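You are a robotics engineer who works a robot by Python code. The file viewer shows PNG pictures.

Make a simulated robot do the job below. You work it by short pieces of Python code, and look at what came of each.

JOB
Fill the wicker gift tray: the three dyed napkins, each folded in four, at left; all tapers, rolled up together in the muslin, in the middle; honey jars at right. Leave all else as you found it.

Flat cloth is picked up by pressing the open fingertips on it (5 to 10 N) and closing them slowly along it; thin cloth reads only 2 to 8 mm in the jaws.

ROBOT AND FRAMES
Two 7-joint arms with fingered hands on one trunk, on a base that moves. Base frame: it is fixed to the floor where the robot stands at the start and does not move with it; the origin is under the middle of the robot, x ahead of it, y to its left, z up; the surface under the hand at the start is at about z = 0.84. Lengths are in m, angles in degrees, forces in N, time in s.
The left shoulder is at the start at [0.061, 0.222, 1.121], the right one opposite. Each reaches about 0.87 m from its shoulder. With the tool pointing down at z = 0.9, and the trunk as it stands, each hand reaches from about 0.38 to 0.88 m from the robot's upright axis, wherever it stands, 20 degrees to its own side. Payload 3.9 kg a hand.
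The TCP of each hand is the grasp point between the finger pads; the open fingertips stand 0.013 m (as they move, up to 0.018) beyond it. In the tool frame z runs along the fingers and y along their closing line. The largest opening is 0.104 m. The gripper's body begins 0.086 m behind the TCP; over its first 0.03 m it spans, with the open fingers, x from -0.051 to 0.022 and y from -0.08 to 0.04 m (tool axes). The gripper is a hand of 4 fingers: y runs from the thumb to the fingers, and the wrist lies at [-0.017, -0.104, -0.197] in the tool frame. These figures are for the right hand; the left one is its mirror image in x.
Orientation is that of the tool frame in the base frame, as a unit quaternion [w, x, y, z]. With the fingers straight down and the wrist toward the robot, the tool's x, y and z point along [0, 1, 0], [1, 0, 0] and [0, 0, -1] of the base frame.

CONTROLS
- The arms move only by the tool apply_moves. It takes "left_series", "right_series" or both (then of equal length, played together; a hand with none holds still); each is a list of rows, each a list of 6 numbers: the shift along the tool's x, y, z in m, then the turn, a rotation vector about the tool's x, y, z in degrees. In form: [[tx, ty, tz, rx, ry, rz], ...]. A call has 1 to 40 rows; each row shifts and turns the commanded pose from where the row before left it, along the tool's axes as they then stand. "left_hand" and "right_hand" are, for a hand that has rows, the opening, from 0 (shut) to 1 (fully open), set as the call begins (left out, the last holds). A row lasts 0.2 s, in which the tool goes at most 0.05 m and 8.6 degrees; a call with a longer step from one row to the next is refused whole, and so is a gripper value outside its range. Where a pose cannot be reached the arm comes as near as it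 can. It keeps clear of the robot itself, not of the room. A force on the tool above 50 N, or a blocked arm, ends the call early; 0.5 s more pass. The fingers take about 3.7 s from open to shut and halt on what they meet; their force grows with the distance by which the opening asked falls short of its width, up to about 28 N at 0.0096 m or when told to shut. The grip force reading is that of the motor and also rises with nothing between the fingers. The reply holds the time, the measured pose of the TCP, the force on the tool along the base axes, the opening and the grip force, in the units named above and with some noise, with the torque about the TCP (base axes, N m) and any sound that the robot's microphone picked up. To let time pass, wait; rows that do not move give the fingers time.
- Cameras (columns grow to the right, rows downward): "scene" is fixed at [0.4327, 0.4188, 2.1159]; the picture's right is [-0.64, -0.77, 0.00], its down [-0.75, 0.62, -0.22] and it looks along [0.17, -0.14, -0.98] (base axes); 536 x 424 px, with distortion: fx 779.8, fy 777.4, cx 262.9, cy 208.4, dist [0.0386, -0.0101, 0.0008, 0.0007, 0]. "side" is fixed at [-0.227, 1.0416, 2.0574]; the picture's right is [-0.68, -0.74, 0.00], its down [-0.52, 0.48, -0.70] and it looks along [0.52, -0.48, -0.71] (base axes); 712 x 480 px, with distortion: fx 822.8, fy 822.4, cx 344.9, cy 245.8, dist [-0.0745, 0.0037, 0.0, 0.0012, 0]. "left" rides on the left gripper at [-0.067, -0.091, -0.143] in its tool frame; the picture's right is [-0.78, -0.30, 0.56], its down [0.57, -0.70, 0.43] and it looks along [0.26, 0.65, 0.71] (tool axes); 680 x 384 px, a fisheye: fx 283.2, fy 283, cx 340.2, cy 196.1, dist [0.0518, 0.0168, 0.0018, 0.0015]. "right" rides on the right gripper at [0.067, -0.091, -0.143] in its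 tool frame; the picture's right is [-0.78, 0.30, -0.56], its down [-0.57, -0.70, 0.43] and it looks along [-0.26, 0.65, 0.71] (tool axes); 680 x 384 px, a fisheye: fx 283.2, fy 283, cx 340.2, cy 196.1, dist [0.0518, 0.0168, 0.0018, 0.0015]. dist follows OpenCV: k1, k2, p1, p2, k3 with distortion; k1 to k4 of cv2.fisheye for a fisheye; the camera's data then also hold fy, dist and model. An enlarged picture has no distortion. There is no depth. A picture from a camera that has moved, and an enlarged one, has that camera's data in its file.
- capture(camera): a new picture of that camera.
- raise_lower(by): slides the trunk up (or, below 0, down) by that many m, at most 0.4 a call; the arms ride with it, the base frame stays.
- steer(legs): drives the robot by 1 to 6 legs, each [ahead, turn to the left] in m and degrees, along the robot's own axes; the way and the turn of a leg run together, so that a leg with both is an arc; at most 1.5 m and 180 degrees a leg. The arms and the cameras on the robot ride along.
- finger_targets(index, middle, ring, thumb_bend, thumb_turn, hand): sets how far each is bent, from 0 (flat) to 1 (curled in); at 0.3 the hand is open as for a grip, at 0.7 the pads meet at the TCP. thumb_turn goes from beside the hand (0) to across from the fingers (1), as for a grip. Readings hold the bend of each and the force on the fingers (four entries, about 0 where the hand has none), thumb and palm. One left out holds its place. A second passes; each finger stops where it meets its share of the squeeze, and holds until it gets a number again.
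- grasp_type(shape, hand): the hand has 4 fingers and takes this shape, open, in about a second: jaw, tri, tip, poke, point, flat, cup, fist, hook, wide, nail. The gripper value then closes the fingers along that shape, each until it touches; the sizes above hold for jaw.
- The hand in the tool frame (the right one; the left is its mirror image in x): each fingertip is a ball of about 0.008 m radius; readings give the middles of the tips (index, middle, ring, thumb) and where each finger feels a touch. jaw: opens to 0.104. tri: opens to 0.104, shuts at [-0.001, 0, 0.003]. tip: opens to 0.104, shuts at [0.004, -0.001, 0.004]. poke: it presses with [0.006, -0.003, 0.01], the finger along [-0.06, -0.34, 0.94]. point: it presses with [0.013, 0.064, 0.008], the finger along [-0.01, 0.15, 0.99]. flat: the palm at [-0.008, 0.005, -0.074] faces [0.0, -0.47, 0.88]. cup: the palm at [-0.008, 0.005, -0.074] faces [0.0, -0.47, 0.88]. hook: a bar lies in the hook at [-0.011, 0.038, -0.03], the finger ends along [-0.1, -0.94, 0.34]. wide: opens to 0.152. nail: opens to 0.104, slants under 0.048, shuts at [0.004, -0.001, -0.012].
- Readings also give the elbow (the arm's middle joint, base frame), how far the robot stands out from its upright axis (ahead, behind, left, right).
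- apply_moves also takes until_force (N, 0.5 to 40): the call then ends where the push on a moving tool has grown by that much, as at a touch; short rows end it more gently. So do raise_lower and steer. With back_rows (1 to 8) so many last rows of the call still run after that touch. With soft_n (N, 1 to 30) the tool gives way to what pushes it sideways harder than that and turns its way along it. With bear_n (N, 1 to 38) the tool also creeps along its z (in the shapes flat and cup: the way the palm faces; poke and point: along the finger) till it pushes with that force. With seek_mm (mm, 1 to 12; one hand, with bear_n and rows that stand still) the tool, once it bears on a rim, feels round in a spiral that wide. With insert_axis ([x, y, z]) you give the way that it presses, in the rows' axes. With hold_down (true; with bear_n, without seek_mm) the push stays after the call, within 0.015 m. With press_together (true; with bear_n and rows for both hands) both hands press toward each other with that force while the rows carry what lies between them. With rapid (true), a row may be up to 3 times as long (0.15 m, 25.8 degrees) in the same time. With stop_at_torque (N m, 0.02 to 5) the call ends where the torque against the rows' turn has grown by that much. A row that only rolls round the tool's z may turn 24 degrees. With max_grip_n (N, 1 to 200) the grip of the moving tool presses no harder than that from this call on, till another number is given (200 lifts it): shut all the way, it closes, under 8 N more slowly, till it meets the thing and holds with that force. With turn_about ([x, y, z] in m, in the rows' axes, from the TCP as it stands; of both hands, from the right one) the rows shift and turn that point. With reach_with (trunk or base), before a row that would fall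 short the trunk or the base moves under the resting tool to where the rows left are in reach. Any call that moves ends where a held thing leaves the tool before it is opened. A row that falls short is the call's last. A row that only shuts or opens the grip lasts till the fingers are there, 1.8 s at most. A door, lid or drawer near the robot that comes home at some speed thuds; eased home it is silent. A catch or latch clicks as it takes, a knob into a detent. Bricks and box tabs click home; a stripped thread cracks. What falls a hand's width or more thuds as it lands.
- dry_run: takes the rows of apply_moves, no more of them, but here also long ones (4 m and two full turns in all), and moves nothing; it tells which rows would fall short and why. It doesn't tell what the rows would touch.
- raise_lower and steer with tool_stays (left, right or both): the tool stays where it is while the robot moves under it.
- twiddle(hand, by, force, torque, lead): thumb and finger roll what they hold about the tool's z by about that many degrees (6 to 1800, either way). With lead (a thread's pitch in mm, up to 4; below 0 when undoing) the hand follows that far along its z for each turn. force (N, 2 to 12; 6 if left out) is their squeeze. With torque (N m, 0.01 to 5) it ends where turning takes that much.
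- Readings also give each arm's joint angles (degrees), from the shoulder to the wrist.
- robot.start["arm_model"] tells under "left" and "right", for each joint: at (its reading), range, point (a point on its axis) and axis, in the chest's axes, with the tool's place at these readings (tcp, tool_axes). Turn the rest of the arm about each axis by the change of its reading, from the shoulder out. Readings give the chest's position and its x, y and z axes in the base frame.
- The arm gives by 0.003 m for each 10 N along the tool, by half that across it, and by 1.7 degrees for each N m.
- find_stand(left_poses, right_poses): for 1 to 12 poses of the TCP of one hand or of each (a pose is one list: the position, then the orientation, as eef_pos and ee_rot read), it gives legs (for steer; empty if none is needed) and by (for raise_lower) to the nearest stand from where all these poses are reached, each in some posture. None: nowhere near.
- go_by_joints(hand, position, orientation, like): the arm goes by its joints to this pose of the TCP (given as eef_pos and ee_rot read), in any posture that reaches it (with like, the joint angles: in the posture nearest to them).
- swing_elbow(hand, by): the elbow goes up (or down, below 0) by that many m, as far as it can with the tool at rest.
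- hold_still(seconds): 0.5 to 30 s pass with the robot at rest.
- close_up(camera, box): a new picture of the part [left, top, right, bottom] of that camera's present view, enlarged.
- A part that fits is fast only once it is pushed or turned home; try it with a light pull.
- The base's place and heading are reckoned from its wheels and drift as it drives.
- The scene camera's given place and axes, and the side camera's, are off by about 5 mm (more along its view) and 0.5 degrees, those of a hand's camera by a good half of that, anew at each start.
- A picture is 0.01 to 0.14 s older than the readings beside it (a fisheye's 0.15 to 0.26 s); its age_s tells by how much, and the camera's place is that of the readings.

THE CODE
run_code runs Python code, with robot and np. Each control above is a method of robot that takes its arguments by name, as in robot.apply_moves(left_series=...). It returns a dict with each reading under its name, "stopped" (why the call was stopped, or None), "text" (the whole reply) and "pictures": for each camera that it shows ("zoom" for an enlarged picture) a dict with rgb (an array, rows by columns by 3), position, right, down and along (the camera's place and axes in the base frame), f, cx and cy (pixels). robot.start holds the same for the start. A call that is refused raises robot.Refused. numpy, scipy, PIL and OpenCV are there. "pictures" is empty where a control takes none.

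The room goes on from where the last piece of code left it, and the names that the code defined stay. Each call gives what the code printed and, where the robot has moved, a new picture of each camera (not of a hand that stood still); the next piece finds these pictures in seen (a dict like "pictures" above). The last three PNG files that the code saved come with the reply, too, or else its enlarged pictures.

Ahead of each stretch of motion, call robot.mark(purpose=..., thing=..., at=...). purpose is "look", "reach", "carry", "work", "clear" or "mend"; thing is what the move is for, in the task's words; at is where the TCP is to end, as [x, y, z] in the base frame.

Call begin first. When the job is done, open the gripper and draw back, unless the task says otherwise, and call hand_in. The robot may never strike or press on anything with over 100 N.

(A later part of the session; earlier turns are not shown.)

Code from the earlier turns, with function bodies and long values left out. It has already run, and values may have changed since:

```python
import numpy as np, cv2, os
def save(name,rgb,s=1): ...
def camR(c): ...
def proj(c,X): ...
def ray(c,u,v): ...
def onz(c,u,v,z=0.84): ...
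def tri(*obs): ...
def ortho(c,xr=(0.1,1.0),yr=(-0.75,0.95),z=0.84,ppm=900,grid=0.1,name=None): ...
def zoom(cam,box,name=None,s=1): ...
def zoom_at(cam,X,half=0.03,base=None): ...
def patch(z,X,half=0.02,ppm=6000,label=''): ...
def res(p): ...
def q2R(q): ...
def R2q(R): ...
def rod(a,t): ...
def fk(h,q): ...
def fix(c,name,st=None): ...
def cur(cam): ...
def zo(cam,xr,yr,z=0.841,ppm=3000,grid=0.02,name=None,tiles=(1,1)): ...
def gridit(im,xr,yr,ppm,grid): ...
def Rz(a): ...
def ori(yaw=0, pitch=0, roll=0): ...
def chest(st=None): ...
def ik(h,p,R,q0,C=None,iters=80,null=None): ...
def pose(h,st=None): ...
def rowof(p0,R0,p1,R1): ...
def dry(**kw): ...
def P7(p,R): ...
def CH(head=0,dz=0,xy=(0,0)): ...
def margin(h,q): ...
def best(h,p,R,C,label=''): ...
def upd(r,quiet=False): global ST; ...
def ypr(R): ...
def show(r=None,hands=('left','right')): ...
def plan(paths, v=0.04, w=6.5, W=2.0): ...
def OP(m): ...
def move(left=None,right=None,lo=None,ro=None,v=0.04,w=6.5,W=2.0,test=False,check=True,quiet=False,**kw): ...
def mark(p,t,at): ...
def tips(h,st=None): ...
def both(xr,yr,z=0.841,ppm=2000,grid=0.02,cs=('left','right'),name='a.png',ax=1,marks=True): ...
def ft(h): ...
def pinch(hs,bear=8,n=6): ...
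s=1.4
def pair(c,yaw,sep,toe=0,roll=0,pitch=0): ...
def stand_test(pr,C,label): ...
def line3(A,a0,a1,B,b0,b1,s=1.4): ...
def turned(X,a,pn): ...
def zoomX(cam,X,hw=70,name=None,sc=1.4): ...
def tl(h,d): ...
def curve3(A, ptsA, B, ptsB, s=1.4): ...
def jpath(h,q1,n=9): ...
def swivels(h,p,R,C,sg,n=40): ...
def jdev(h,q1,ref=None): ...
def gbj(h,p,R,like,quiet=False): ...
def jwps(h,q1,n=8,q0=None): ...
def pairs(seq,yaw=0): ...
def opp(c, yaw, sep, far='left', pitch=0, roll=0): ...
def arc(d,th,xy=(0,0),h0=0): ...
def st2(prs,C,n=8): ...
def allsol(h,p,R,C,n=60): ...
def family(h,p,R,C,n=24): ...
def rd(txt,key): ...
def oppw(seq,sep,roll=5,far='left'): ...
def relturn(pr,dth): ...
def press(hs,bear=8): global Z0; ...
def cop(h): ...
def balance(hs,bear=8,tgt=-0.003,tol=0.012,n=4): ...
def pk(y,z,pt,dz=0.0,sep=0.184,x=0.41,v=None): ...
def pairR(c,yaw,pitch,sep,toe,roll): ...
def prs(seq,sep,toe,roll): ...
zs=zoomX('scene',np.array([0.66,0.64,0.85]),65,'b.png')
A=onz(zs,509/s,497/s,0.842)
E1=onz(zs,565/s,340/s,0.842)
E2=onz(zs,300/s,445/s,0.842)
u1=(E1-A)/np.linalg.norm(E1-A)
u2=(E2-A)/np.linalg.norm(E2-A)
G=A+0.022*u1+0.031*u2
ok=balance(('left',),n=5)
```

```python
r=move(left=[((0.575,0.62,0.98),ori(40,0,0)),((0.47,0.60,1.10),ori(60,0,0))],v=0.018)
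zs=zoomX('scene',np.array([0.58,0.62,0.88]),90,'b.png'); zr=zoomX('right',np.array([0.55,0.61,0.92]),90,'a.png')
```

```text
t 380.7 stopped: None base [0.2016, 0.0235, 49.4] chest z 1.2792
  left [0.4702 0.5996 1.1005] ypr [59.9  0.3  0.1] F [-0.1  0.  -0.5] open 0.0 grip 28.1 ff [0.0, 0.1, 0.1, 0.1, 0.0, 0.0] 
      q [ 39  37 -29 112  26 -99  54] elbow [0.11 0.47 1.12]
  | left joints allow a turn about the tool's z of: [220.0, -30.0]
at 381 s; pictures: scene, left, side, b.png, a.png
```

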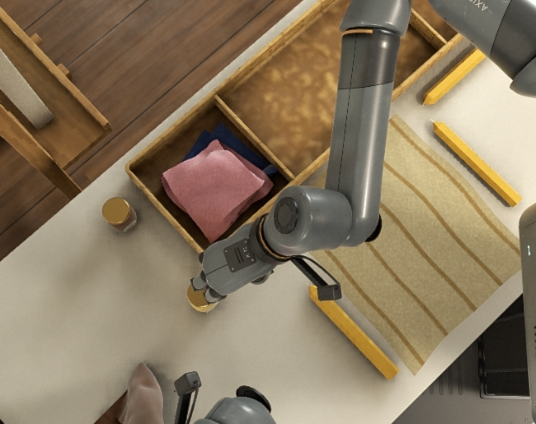

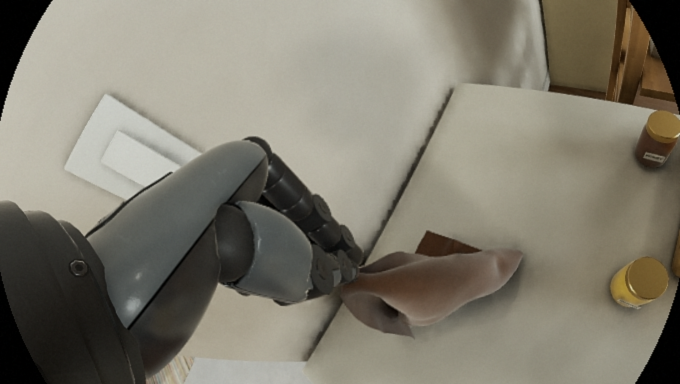

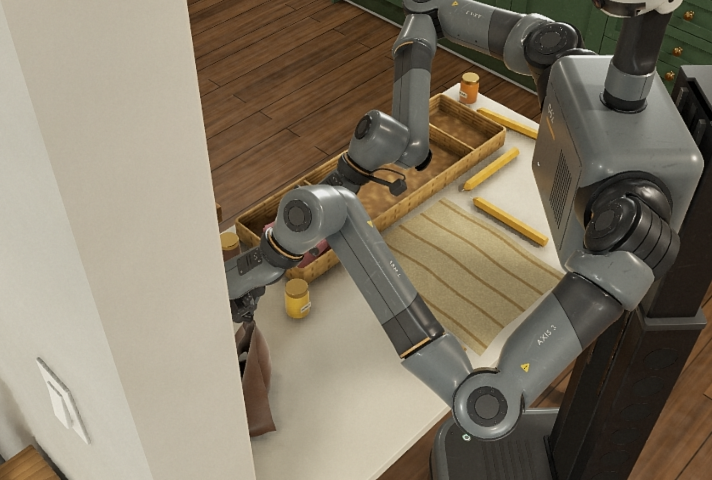

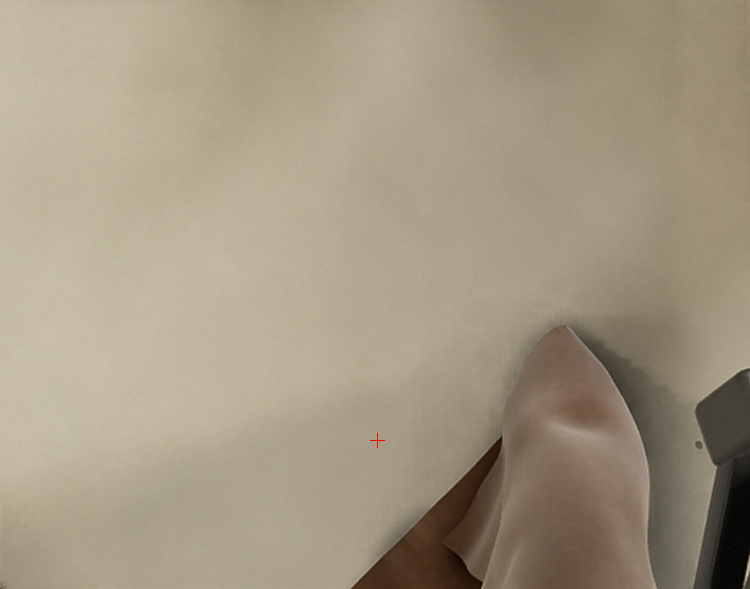

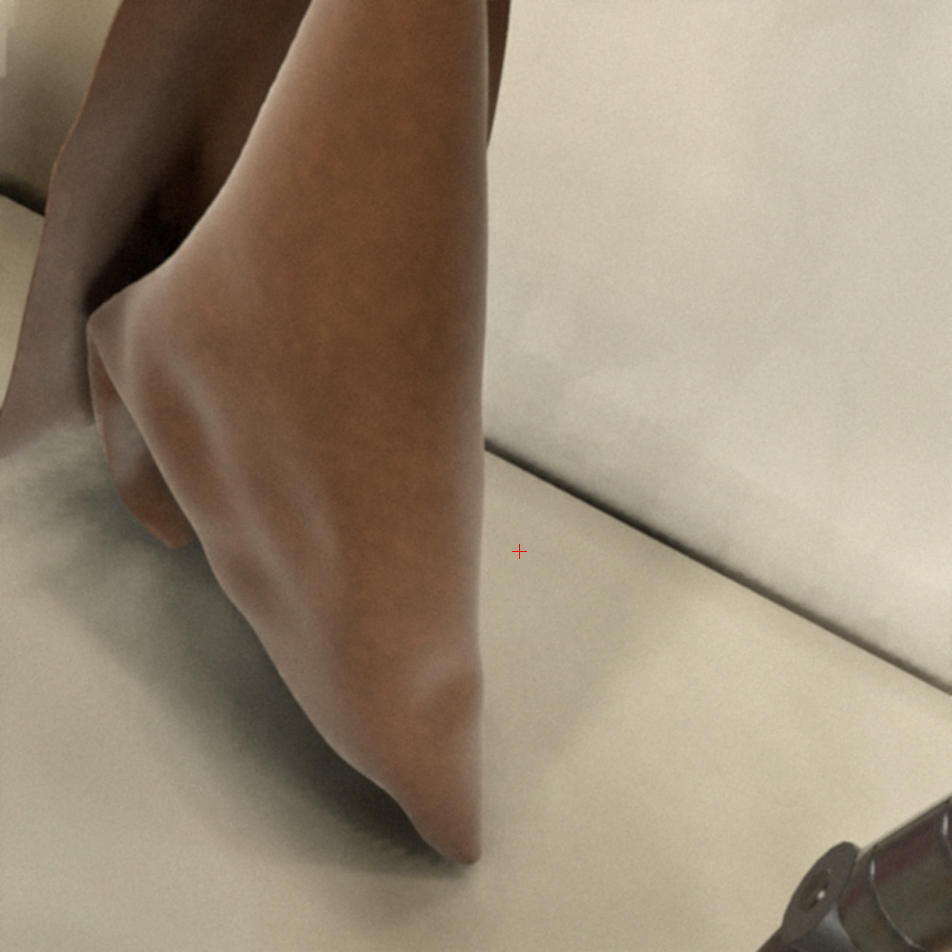

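```python
Rc_=cur('right'); save('a.png',cv2.resize(Rc_['rgb'].astype(np.uint8),None,fx=1.8,fy=1.8,interpolation=cv2.INTER_CUBIC))
zl=zoomX('left',np.array([0.49,0.59,0.9]),105,'b.png'); zd=zoomX('side',np.array([0.46,0.58,0.97]),85,'c.png')
```

```text
at 381 s; pictures: a.png, b.png, c.png
```

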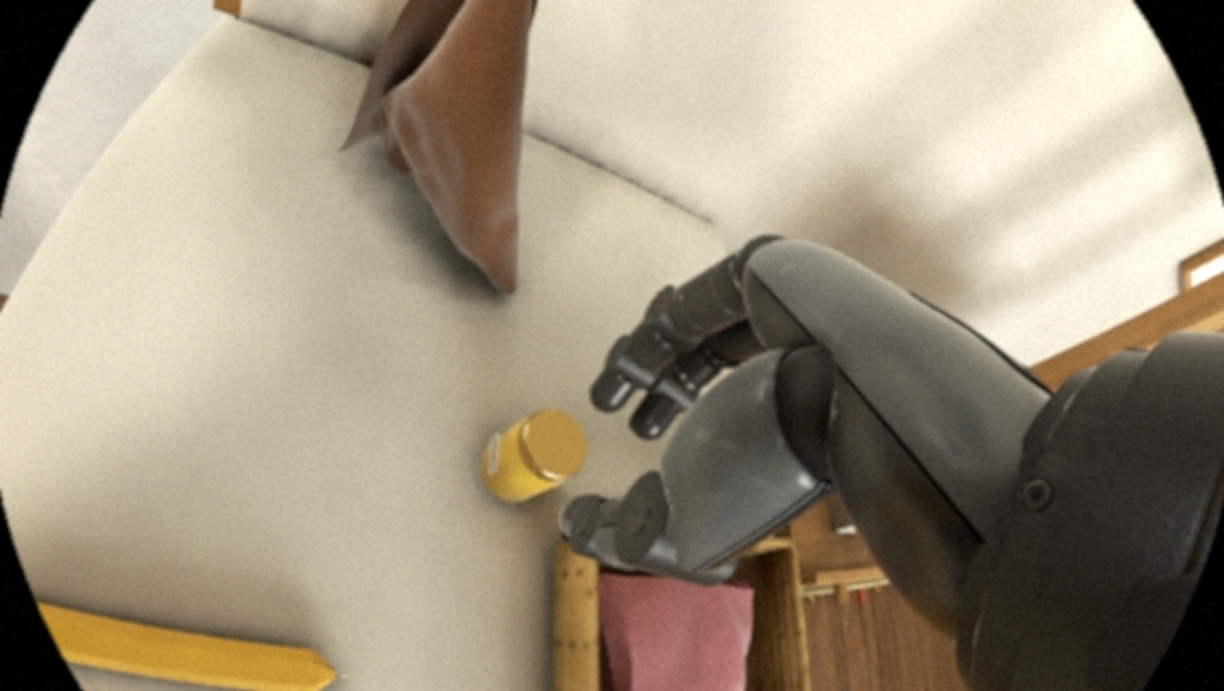

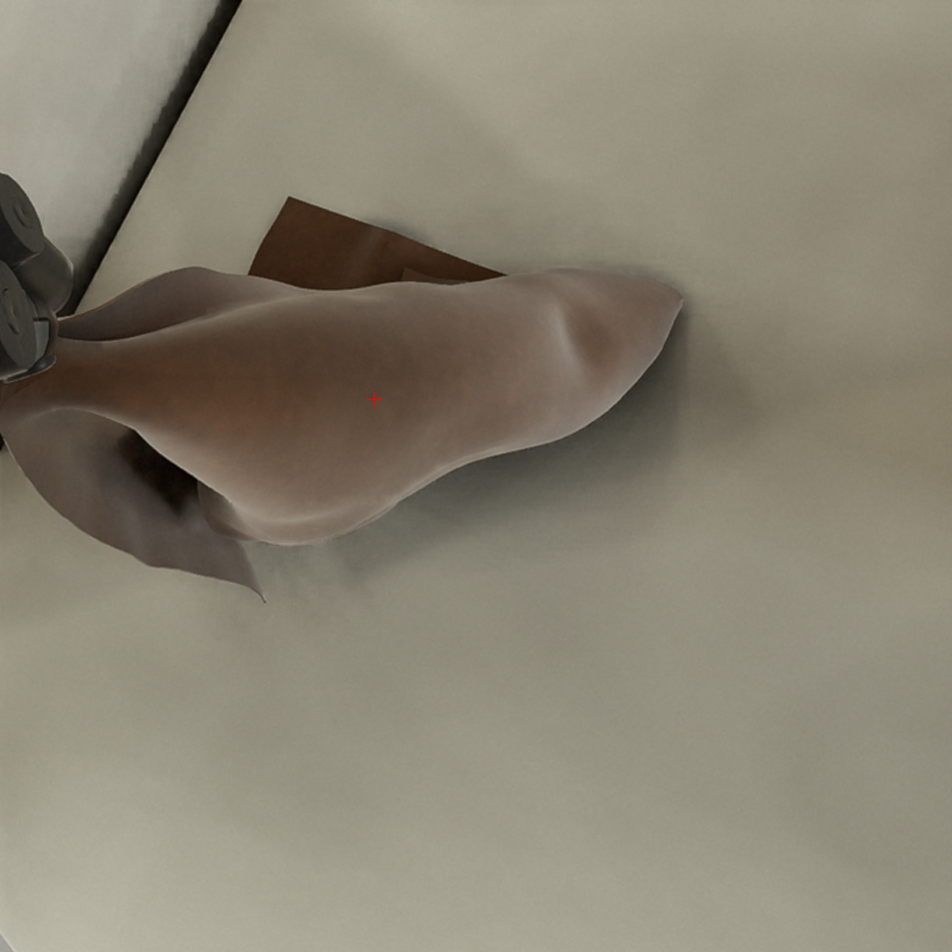

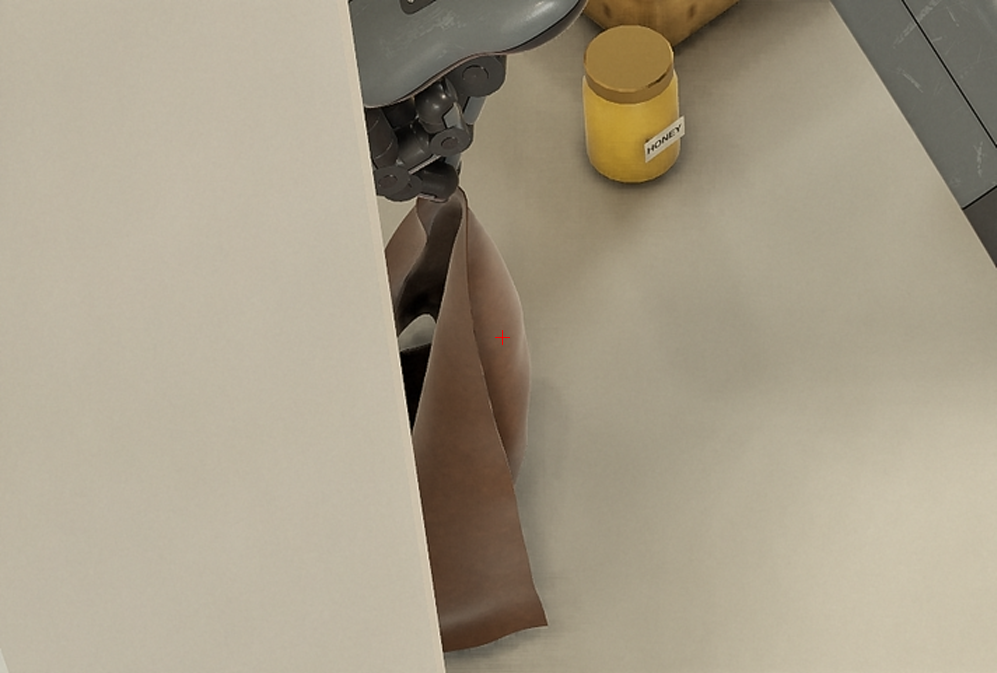

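```python
print('B',tri((zl,265/s,602/s),(zd,548/s,626/s),(Rc_,343/1.8,150/1.8)))
print('D',tri((zl,403/s,268/s),(zs,443/s,543/s)))
print('C',onz(zl,289/s,197/s,0.838))
print('flute tip',tri((zl,684/s,300/s),(zs,564/s,326/s),(zr,475/s,862/s)))
print('B edge',[r_[0] for r_ in curve3(zd,[(535,590),(515,490),(490,400),(470,290)],zl,[(265,602),(245,588),(160,567),(80,525),(25,470),(3,430)])])
print('B hem',onz(zd,445/s,652/s,0.845),onz(Rc_,383/1.8,135/1.8,0.845))
```

```text
B (array([0.4042, 0.6095, 0.8534]), [0.0062, 0.0038, 0.0062])
D (array([0.5462, 0.6374, 0.7954]), [0.0038, 0.0038])
C [0.5504 0.6811 0.838 ]
flute tip (array([0.5723, 0.5387, 0.8561]), [0.0057, 0.0059, 0.0006])
B edge [array([0.4044, 0.614 , 0.8787]), array([0.41  , 0.6151, 0.9477]), array([0.4197, 0.6159, 1.0006]), array([0.4357, 0.609 , 1.0503])]
B hem [0.4244 0.6498 0.845 ] [0.4287 0.6626 0.845 ]
at 381 s; pictures: none, as the robot has not moved
```

```python
L=[((0.465,0.59,1.18),ori(50,-10,-10)),((0.455,0.58,1.25),ori(30,-20,-20))]
ok=move(left=L,test=True)
if ok:
    r=move(left=L,v=0.02,w=4,check=False)
    upd(robot.hold_still(seconds=0.6),True)
    zs=zoomX('scene',np.array([0.47,0.56,1.0]),90,'b.png'); zr=zoomX('right',np.array([0.46,0.58,0.97]),110,'a.png'); zd=zoomX('side',np.array([0.46,0.58,1.03]),110,'c.png')
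```

```text
9 rows; every row is in reach
t 384.4 stopped: None base [0.2016, 0.0235, 49.4] chest z 1.2785
  left [0.4552 0.5791 1.25  ] ypr [ 30.2 -20.2 -19.6] F [-0.6  1.3 -1.3] open 0.0 grip 28.2 ff [0.0, 0.0, 0.0, 0.0, 0.0, 0.0] 
      q [ 33  39   1 123  59 -82  26] elbow [0.07 0.47 1.12]
  | left joints allow a turn about the tool's z of: [190.0, -140.0]
at 389 s; pictures: scene, left, side, b.png, a.png, c.png
```

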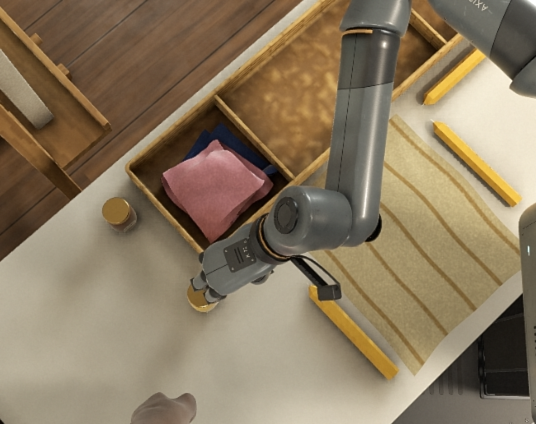

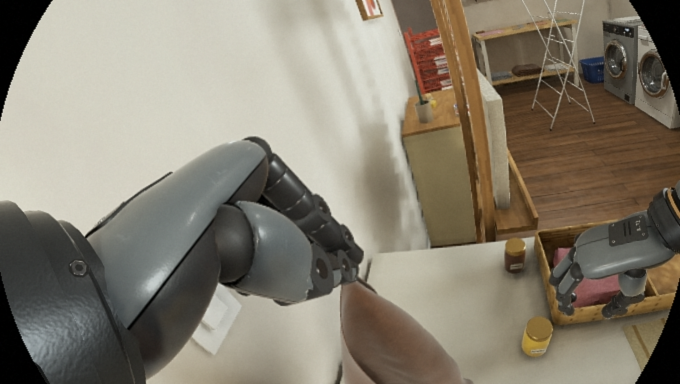

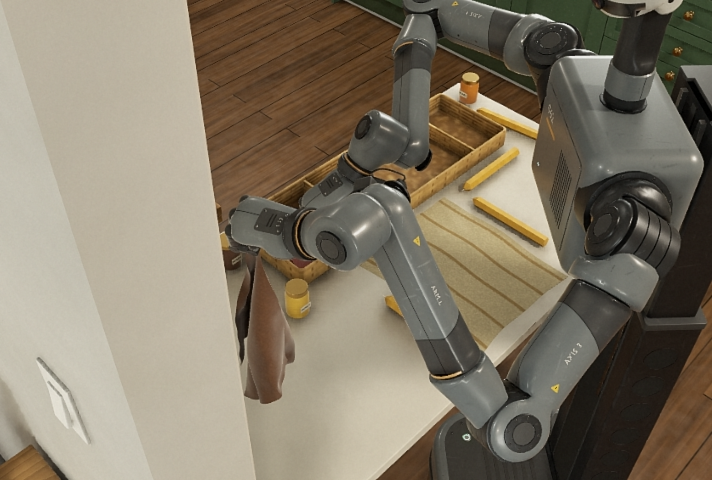

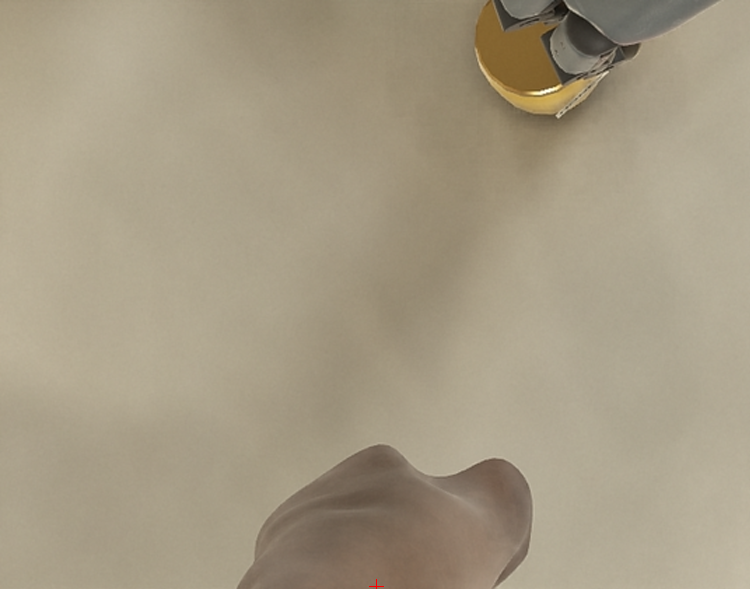

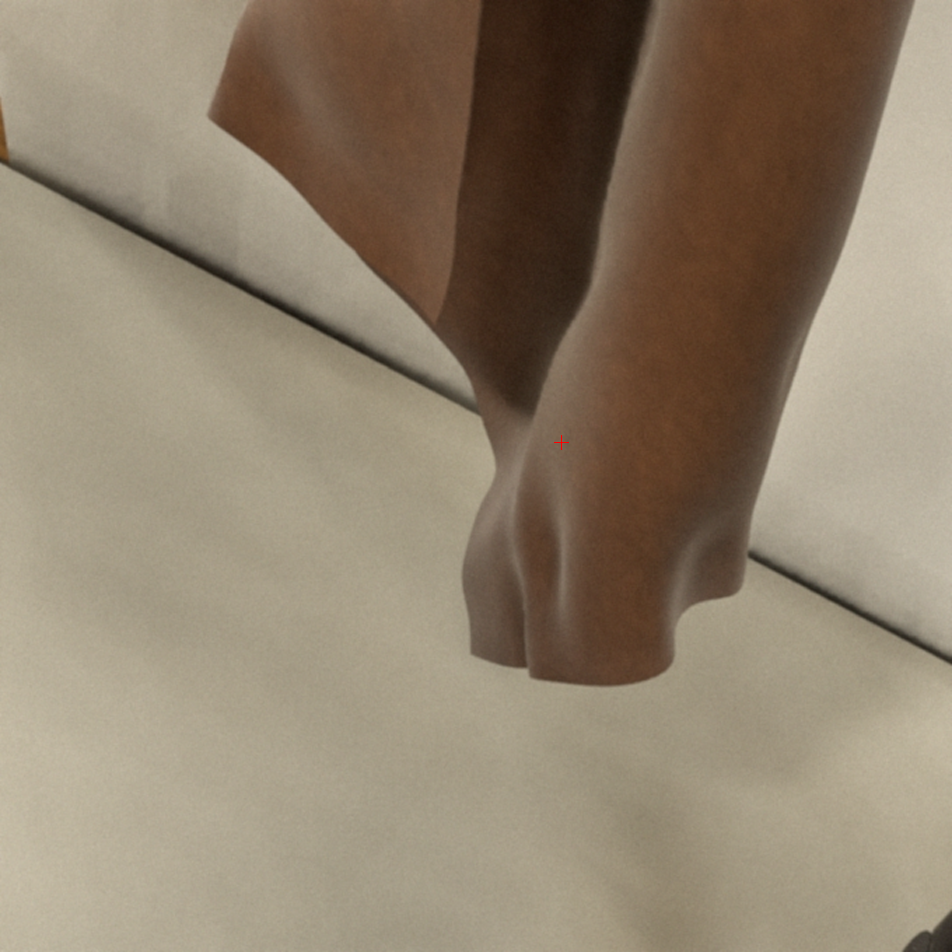

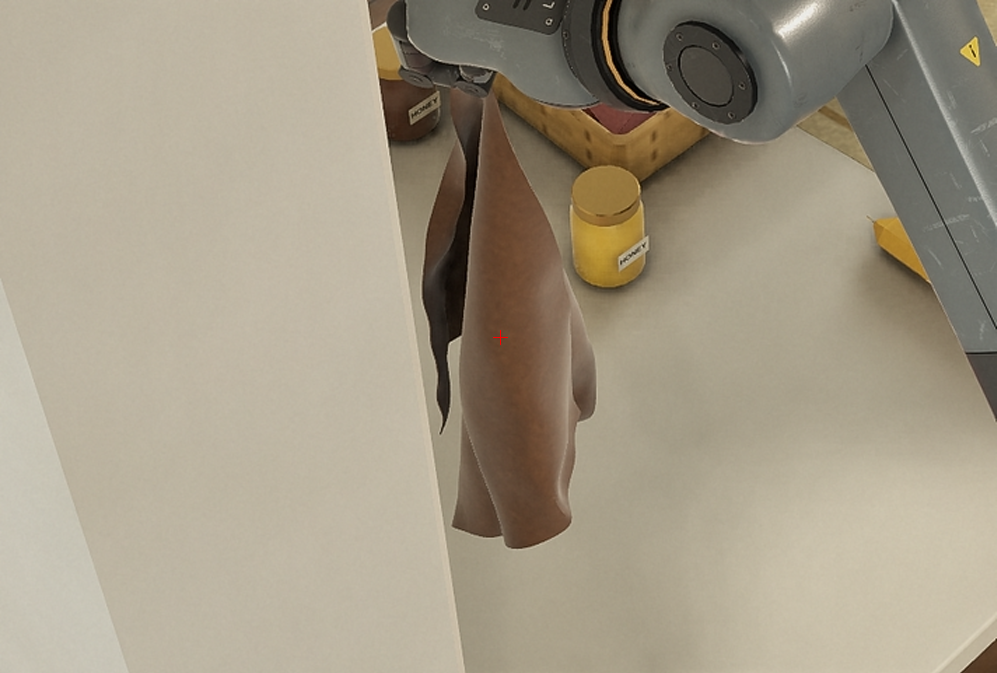

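```python
print(tri((zr,208/s,118/s),(zd,443/s,434/s)))
print(tri((zr,471/s,654/s),(zd,452/s,526/s)))
print(tri((zr,208/s,118/s),(zd,452/s,526/s)))
print('flute',tri((zr,745/s,588/s),(zd,590/s,418/s),(zs,380/s,445/s)))
print('flute2',tri((zr,665/s,675/s),(zd,570/s,525/s),(zs,515/s,465/s)))
Lc=cur('left'); Rc_=cur('right')
save('a.png',np.concatenate([cv2.resize(Lc['rgb'].astype(np.uint8),None,fx=1.5,fy=1.5,interpolation=cv2.INTER_CUBIC),cv2.resize(Rc_['rgb'].astype(np.uint8),None,fx=1.5,fy=1.5,interpolation=cv2.INTER_CUBIC)],0))
zd2=zoomX('side',np.array([0.45,0.60,1.0]),55,'c.png')
```

```text
(array([0.399 , 0.616 , 1.0071]), [0.0451, 0.0451])
(array([0.4685, 0.6034, 0.8562]), [0.0179, 0.0179])
(array([0.378 , 0.6427, 0.9837]), [0.0328, 0.0328])
flute (array([0.4934, 0.5398, 0.9536]), [0.0394, 0.0508, 0.0151])
flute2 (array([0.4778, 0.5439, 0.8861]), [0.0533, 0.0482, 0.0349])
at 389 s; pictures: a.png, c.png
```

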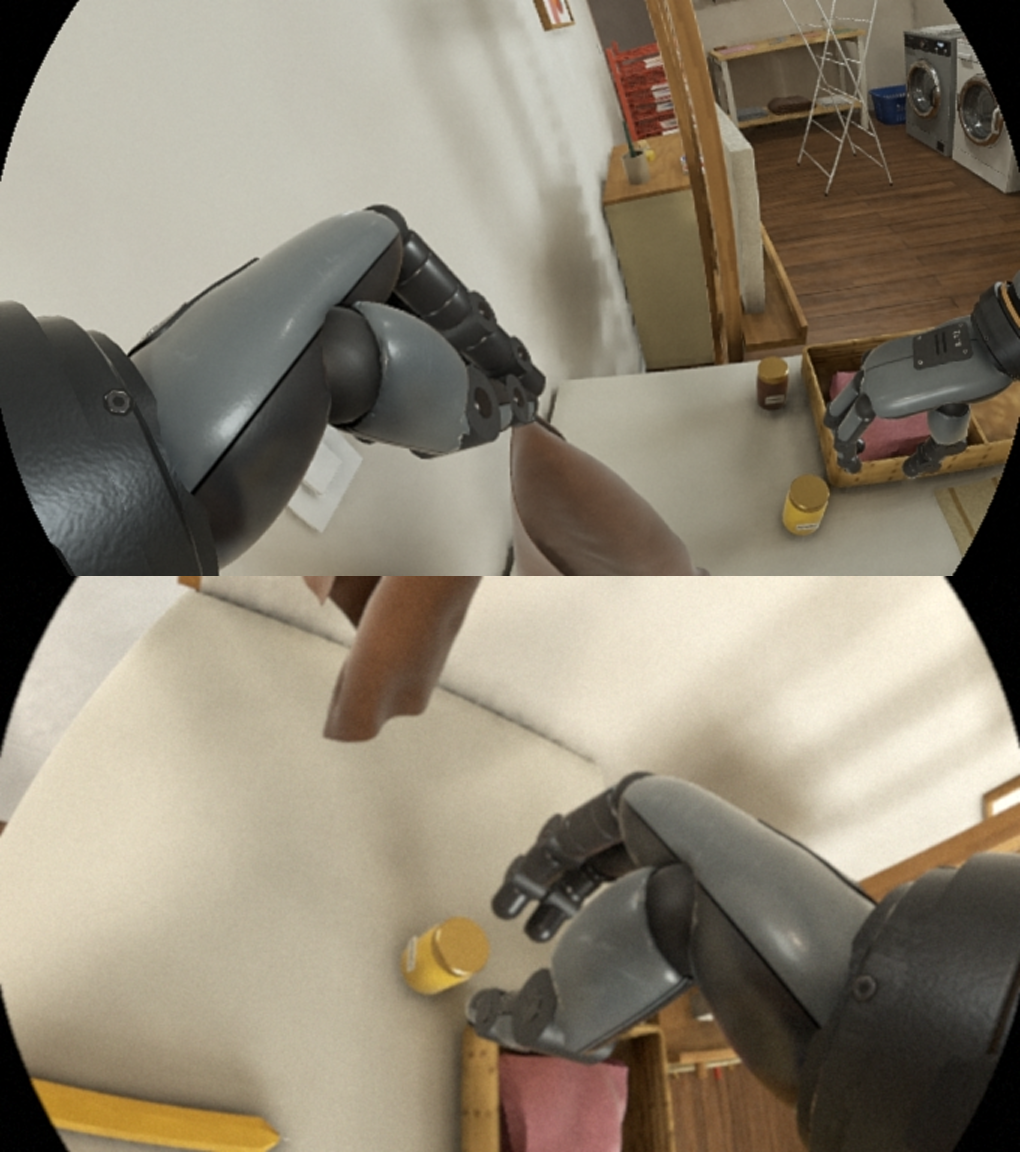

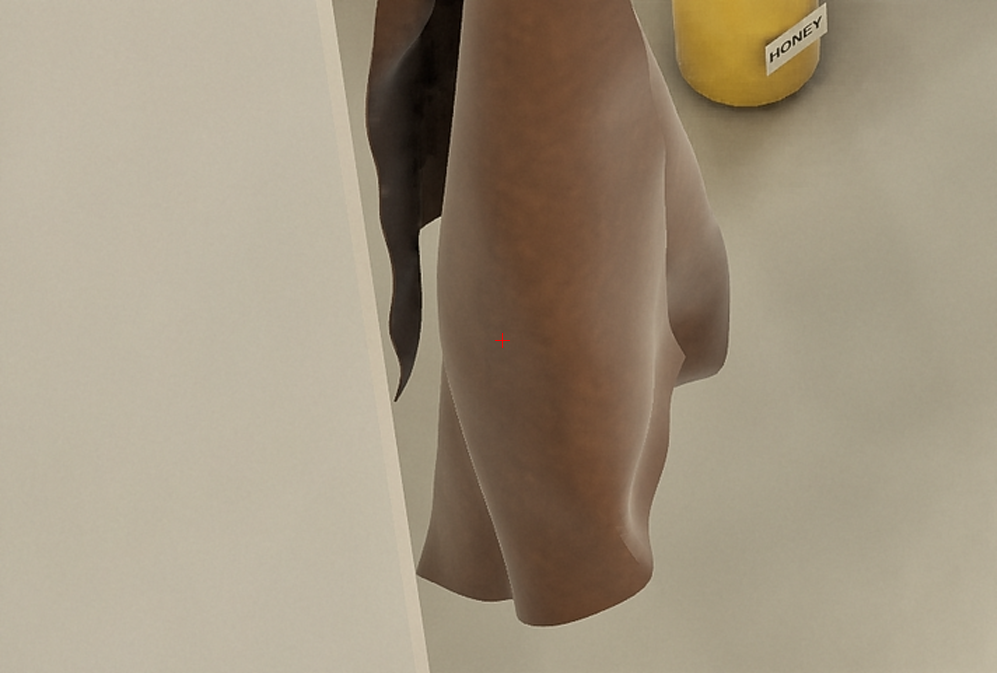

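```python
upd(robot.hold_still(seconds=3),True)
a1=cur('right')['rgb'].astype(int); a2=cur('right')['rgb'].astype(int); print((np.abs(a1-a2).max(2)>40).sum())
zr=zoomX('right',np.array([0.45,0.59,0.95]),110,'a.png'); zd=zoomX('side',np.array([0.46,0.58,1.03]),90,'c.png'); zs=zoomX('scene',np.array([0.47,0.56,1.0]),70,'b.png')
```

```text
231
at 394 s; pictures: scene, side, a.png, c.png, b.png
```

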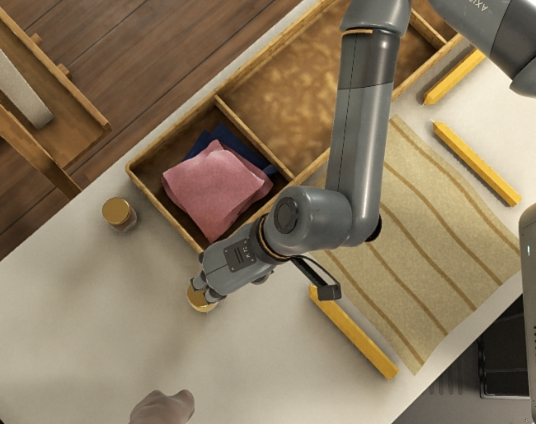

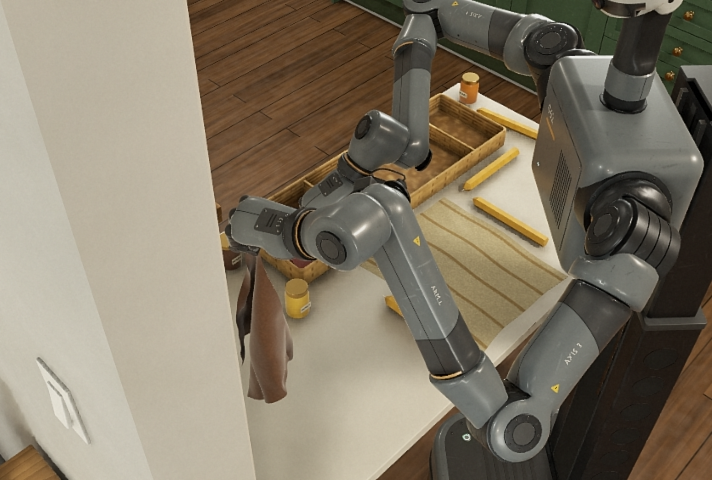

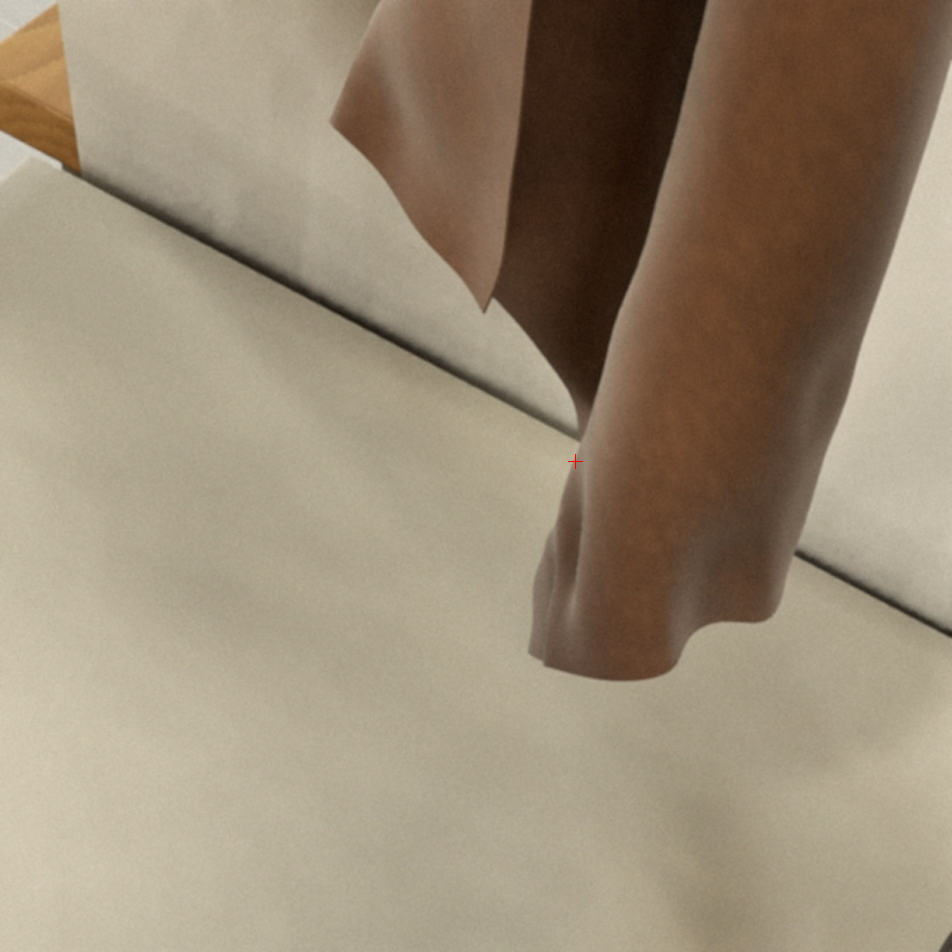

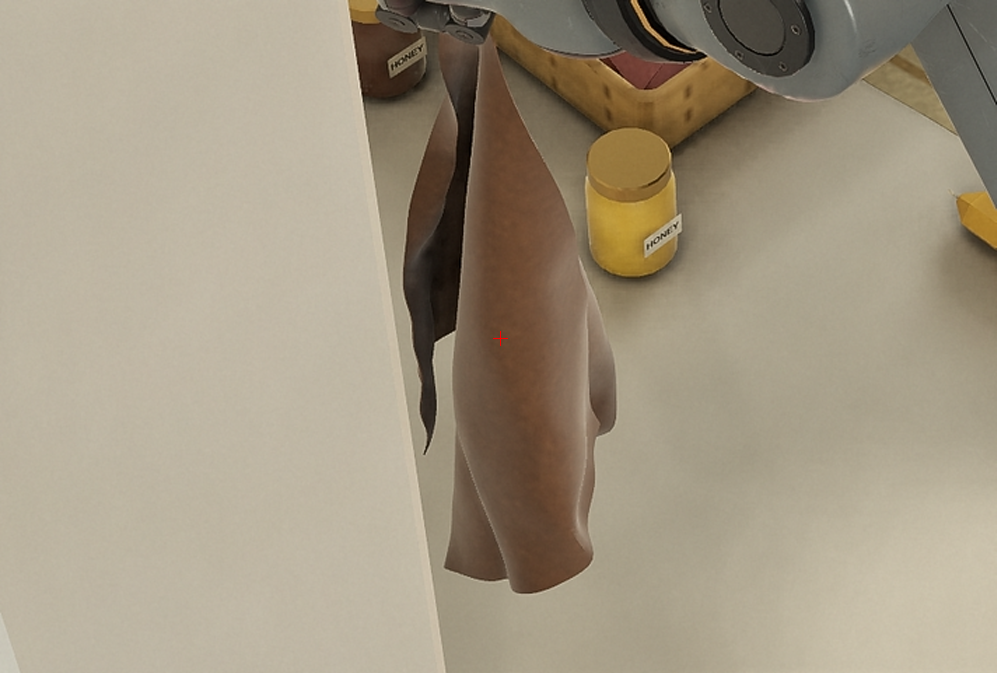

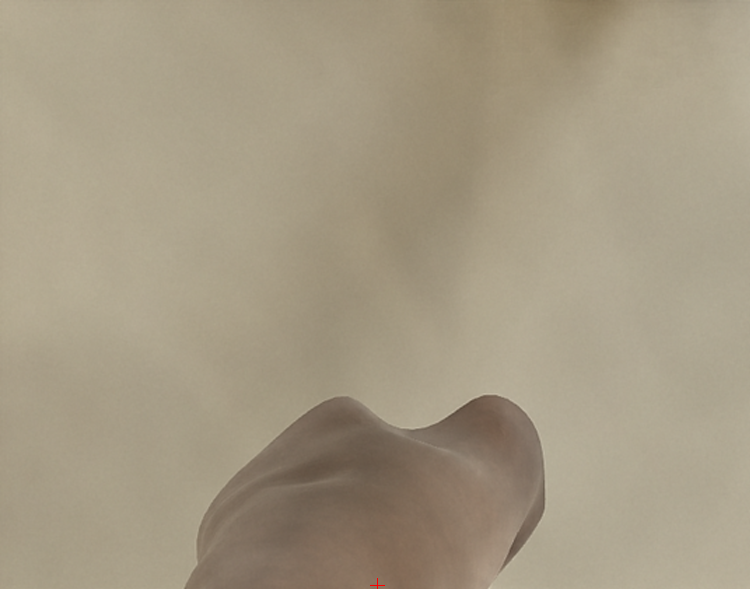

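```python
for a in [(331,122),(485,312),(529,653),(545,665),(630,680),(775,612)]:
    for b in [(426,453),(445,567),(520,593),(592,560),(610,430)]:
        X,e=tri((zr,a[0]/s,a[1]/s),(zd,b[0]/s,b[1]/s))
        if e[0]<0.012: print(a,b,X,e, 'dist to A %.3f'%np.linalg.norm(X-pose('left')[0]))
# epipolar lines of the two right-camera corners in the side zoom
im=cv2.resize(zd['rgb'].astype(np.uint8),None,fx=s,fy=s,interpolation=cv2.INTER_CUBIC)
for a,col in (((331,122),(255,0,0)),((485,312),(0,255,0))):
    o=zr['position']; d=onz(zr,a[0]/s,a[1]/s,0.9)-o; d/=np.linalg.norm(d)
    for t in np.arange(0.2,0.5,0.02):
        X=o+t*d; uv=proj(zd,X)[0]*s; cv2.circle(im,(int(uv[0]),int(uv[1])),2,col,-1)
    print(a,[ (np.round(o+t*d,3),round(np.linalg.norm(o+t*d-pose('left')[0]),3)) for t in (0.3,0.34,0.38,0.42)])
save('a.png',im)
```

```text
(331, 122) (520, 593) [0.3705 0.6352 0.9851] [0.0083, 0.0083] dist to A 0.283
(331, 122) (592, 560) [0.3686 0.6091 0.9937] [0.0018, 0.0018] dist to A 0.272
(331, 122) (610, 430) [0.3896 0.5698 1.0199] [0.0075, 0.0075] dist to A 0.239
(485, 312) (445, 567) [0.417  0.64   0.9559] [0.0098, 0.0098] dist to A 0.302
(485, 312) (520, 593) [0.4039 0.6275 0.9539] [0.0068, 0.0068] dist to A 0.304
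(485, 312) (610, 430) [0.4168 0.562  0.9958] [0.0045, 0.0045] dist to A 0.257
(529, 653) (520, 593) [0.4534 0.5891 0.8553] [0.0008, 0.0008] dist to A 0.394
(529, 653) (592, 560) [0.4451 0.5631 0.875 ] [0.0113, 0.0113] dist to A 0.375
(529, 653) (610, 430) [0.4567 0.5273 0.9212] [0.0004, 0.0004] dist to A 0.333
(545, 665) (520, 593) [0.4583 0.5883 0.8515] [0.0033, 0.0033] dist to A 0.398
(545, 665) (610, 430) [0.4605 0.5264 0.9184] [0.0016, 0.0016] dist to A 0.336
(630, 680) (445, 567) [0.4934 0.604  0.849 ] [0.0019, 0.0019] dist to A 0.403
(331, 122) [(array([0.387, 0.553, 1.025]), np.float64(0.236)), (array([0.377, 0.587, 1.007]), np.float64(0.255)), (array([0.367, 0.621, 0.988]), np.float64(0.279)), (array([0.357, 0.655, 0.97 ]), np.float64(0.306))]
(485, 312) [(array([0.423, 0.55 , 1.006]), np.float64(0.248)), (array([0.417, 0.584, 0.985]), np.float64(0.267)), (array([0.412, 0.617, 0.964]), np.float64(0.291)), (array([0.406, 0.651, 0.943]), np.float64(0.319))]
at 394 s; pictures: a.png
```

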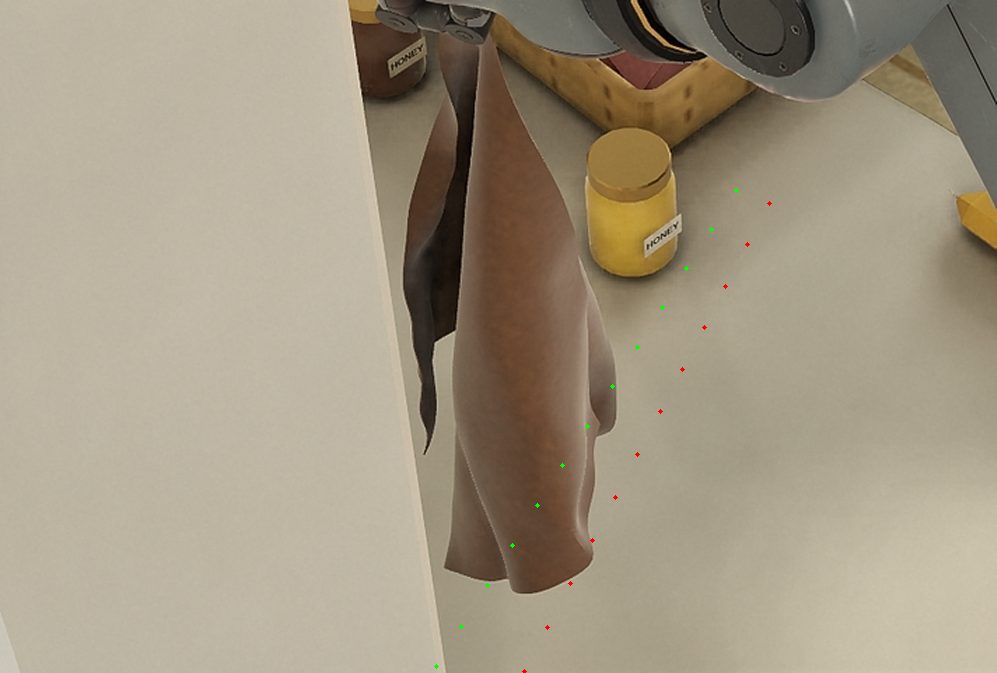

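```python
Rl=pose('left')[1]
L=[((0.52,0.615,1.24),Rl),((0.51,0.605,1.19),Rl),((0.425,0.52,1.17),Rl)]
R_=[((0.55,0.37,1.02),ori(60,0,20)),((0.53,0.385,1.0),ori(50,0,40)),((0.50,0.40,0.985),ori(40,0,55))]
mark('reach','neighbouring corner of the brown napkin',(0.40,0.52,0.92))
ok=move(left=L,right=R_,test=True)
if ok:
    r=move(left=L,right=R_,v=0.016,ro=0.028,check=False)
    upd(robot.hold_still(seconds=1.5),True)
    zr=zoomX('right',np.array([0.42,0.53,0.94]),110,'a.png'); zd=zoomX('side',np.array([0.44,0.54,0.98]),90,'c.png'); zs=zoomX('scene',np.array([0.45,0.53,0.95]),70,'b.png')
```

```text
12 rows; every row is in reach
t 397.5 stopped: None base [0.2016, 0.0235, 49.4] chest z 1.279
  left [0.4245 0.5199 1.1698] ypr [ 30.2 -20.  -19.8] F [-1.1  1.3 -0.8] open 0.0 grip 28.1 ff [0.0, 0.0, 0.1, 0.0, 0.1, 0.0] 
      q [ 14  37   0 138  52 -76  27] elbow [0.01 0.4  1.06]
  right [0.5006 0.3995 0.985 ] ypr [40.  -0.1 55. ] F [-0.7 -0.2 -1.2] open 0.0294 grip 0.0 ff [0.0, 0.0, 0.2, 0.1, 0.0, 0.0] 
      q [ 17  51 -60 124 -11 -36 125] elbow [ 0.63 -0.13  1.09]
  | left joints allow a turn about the tool's z of: [210.0, -120.0]
  | right joints allow a turn about the tool's z of: [110.0, -360.0]
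at 402 s; pictures: scene, right, left, side, a.png, c.png, b.png
```

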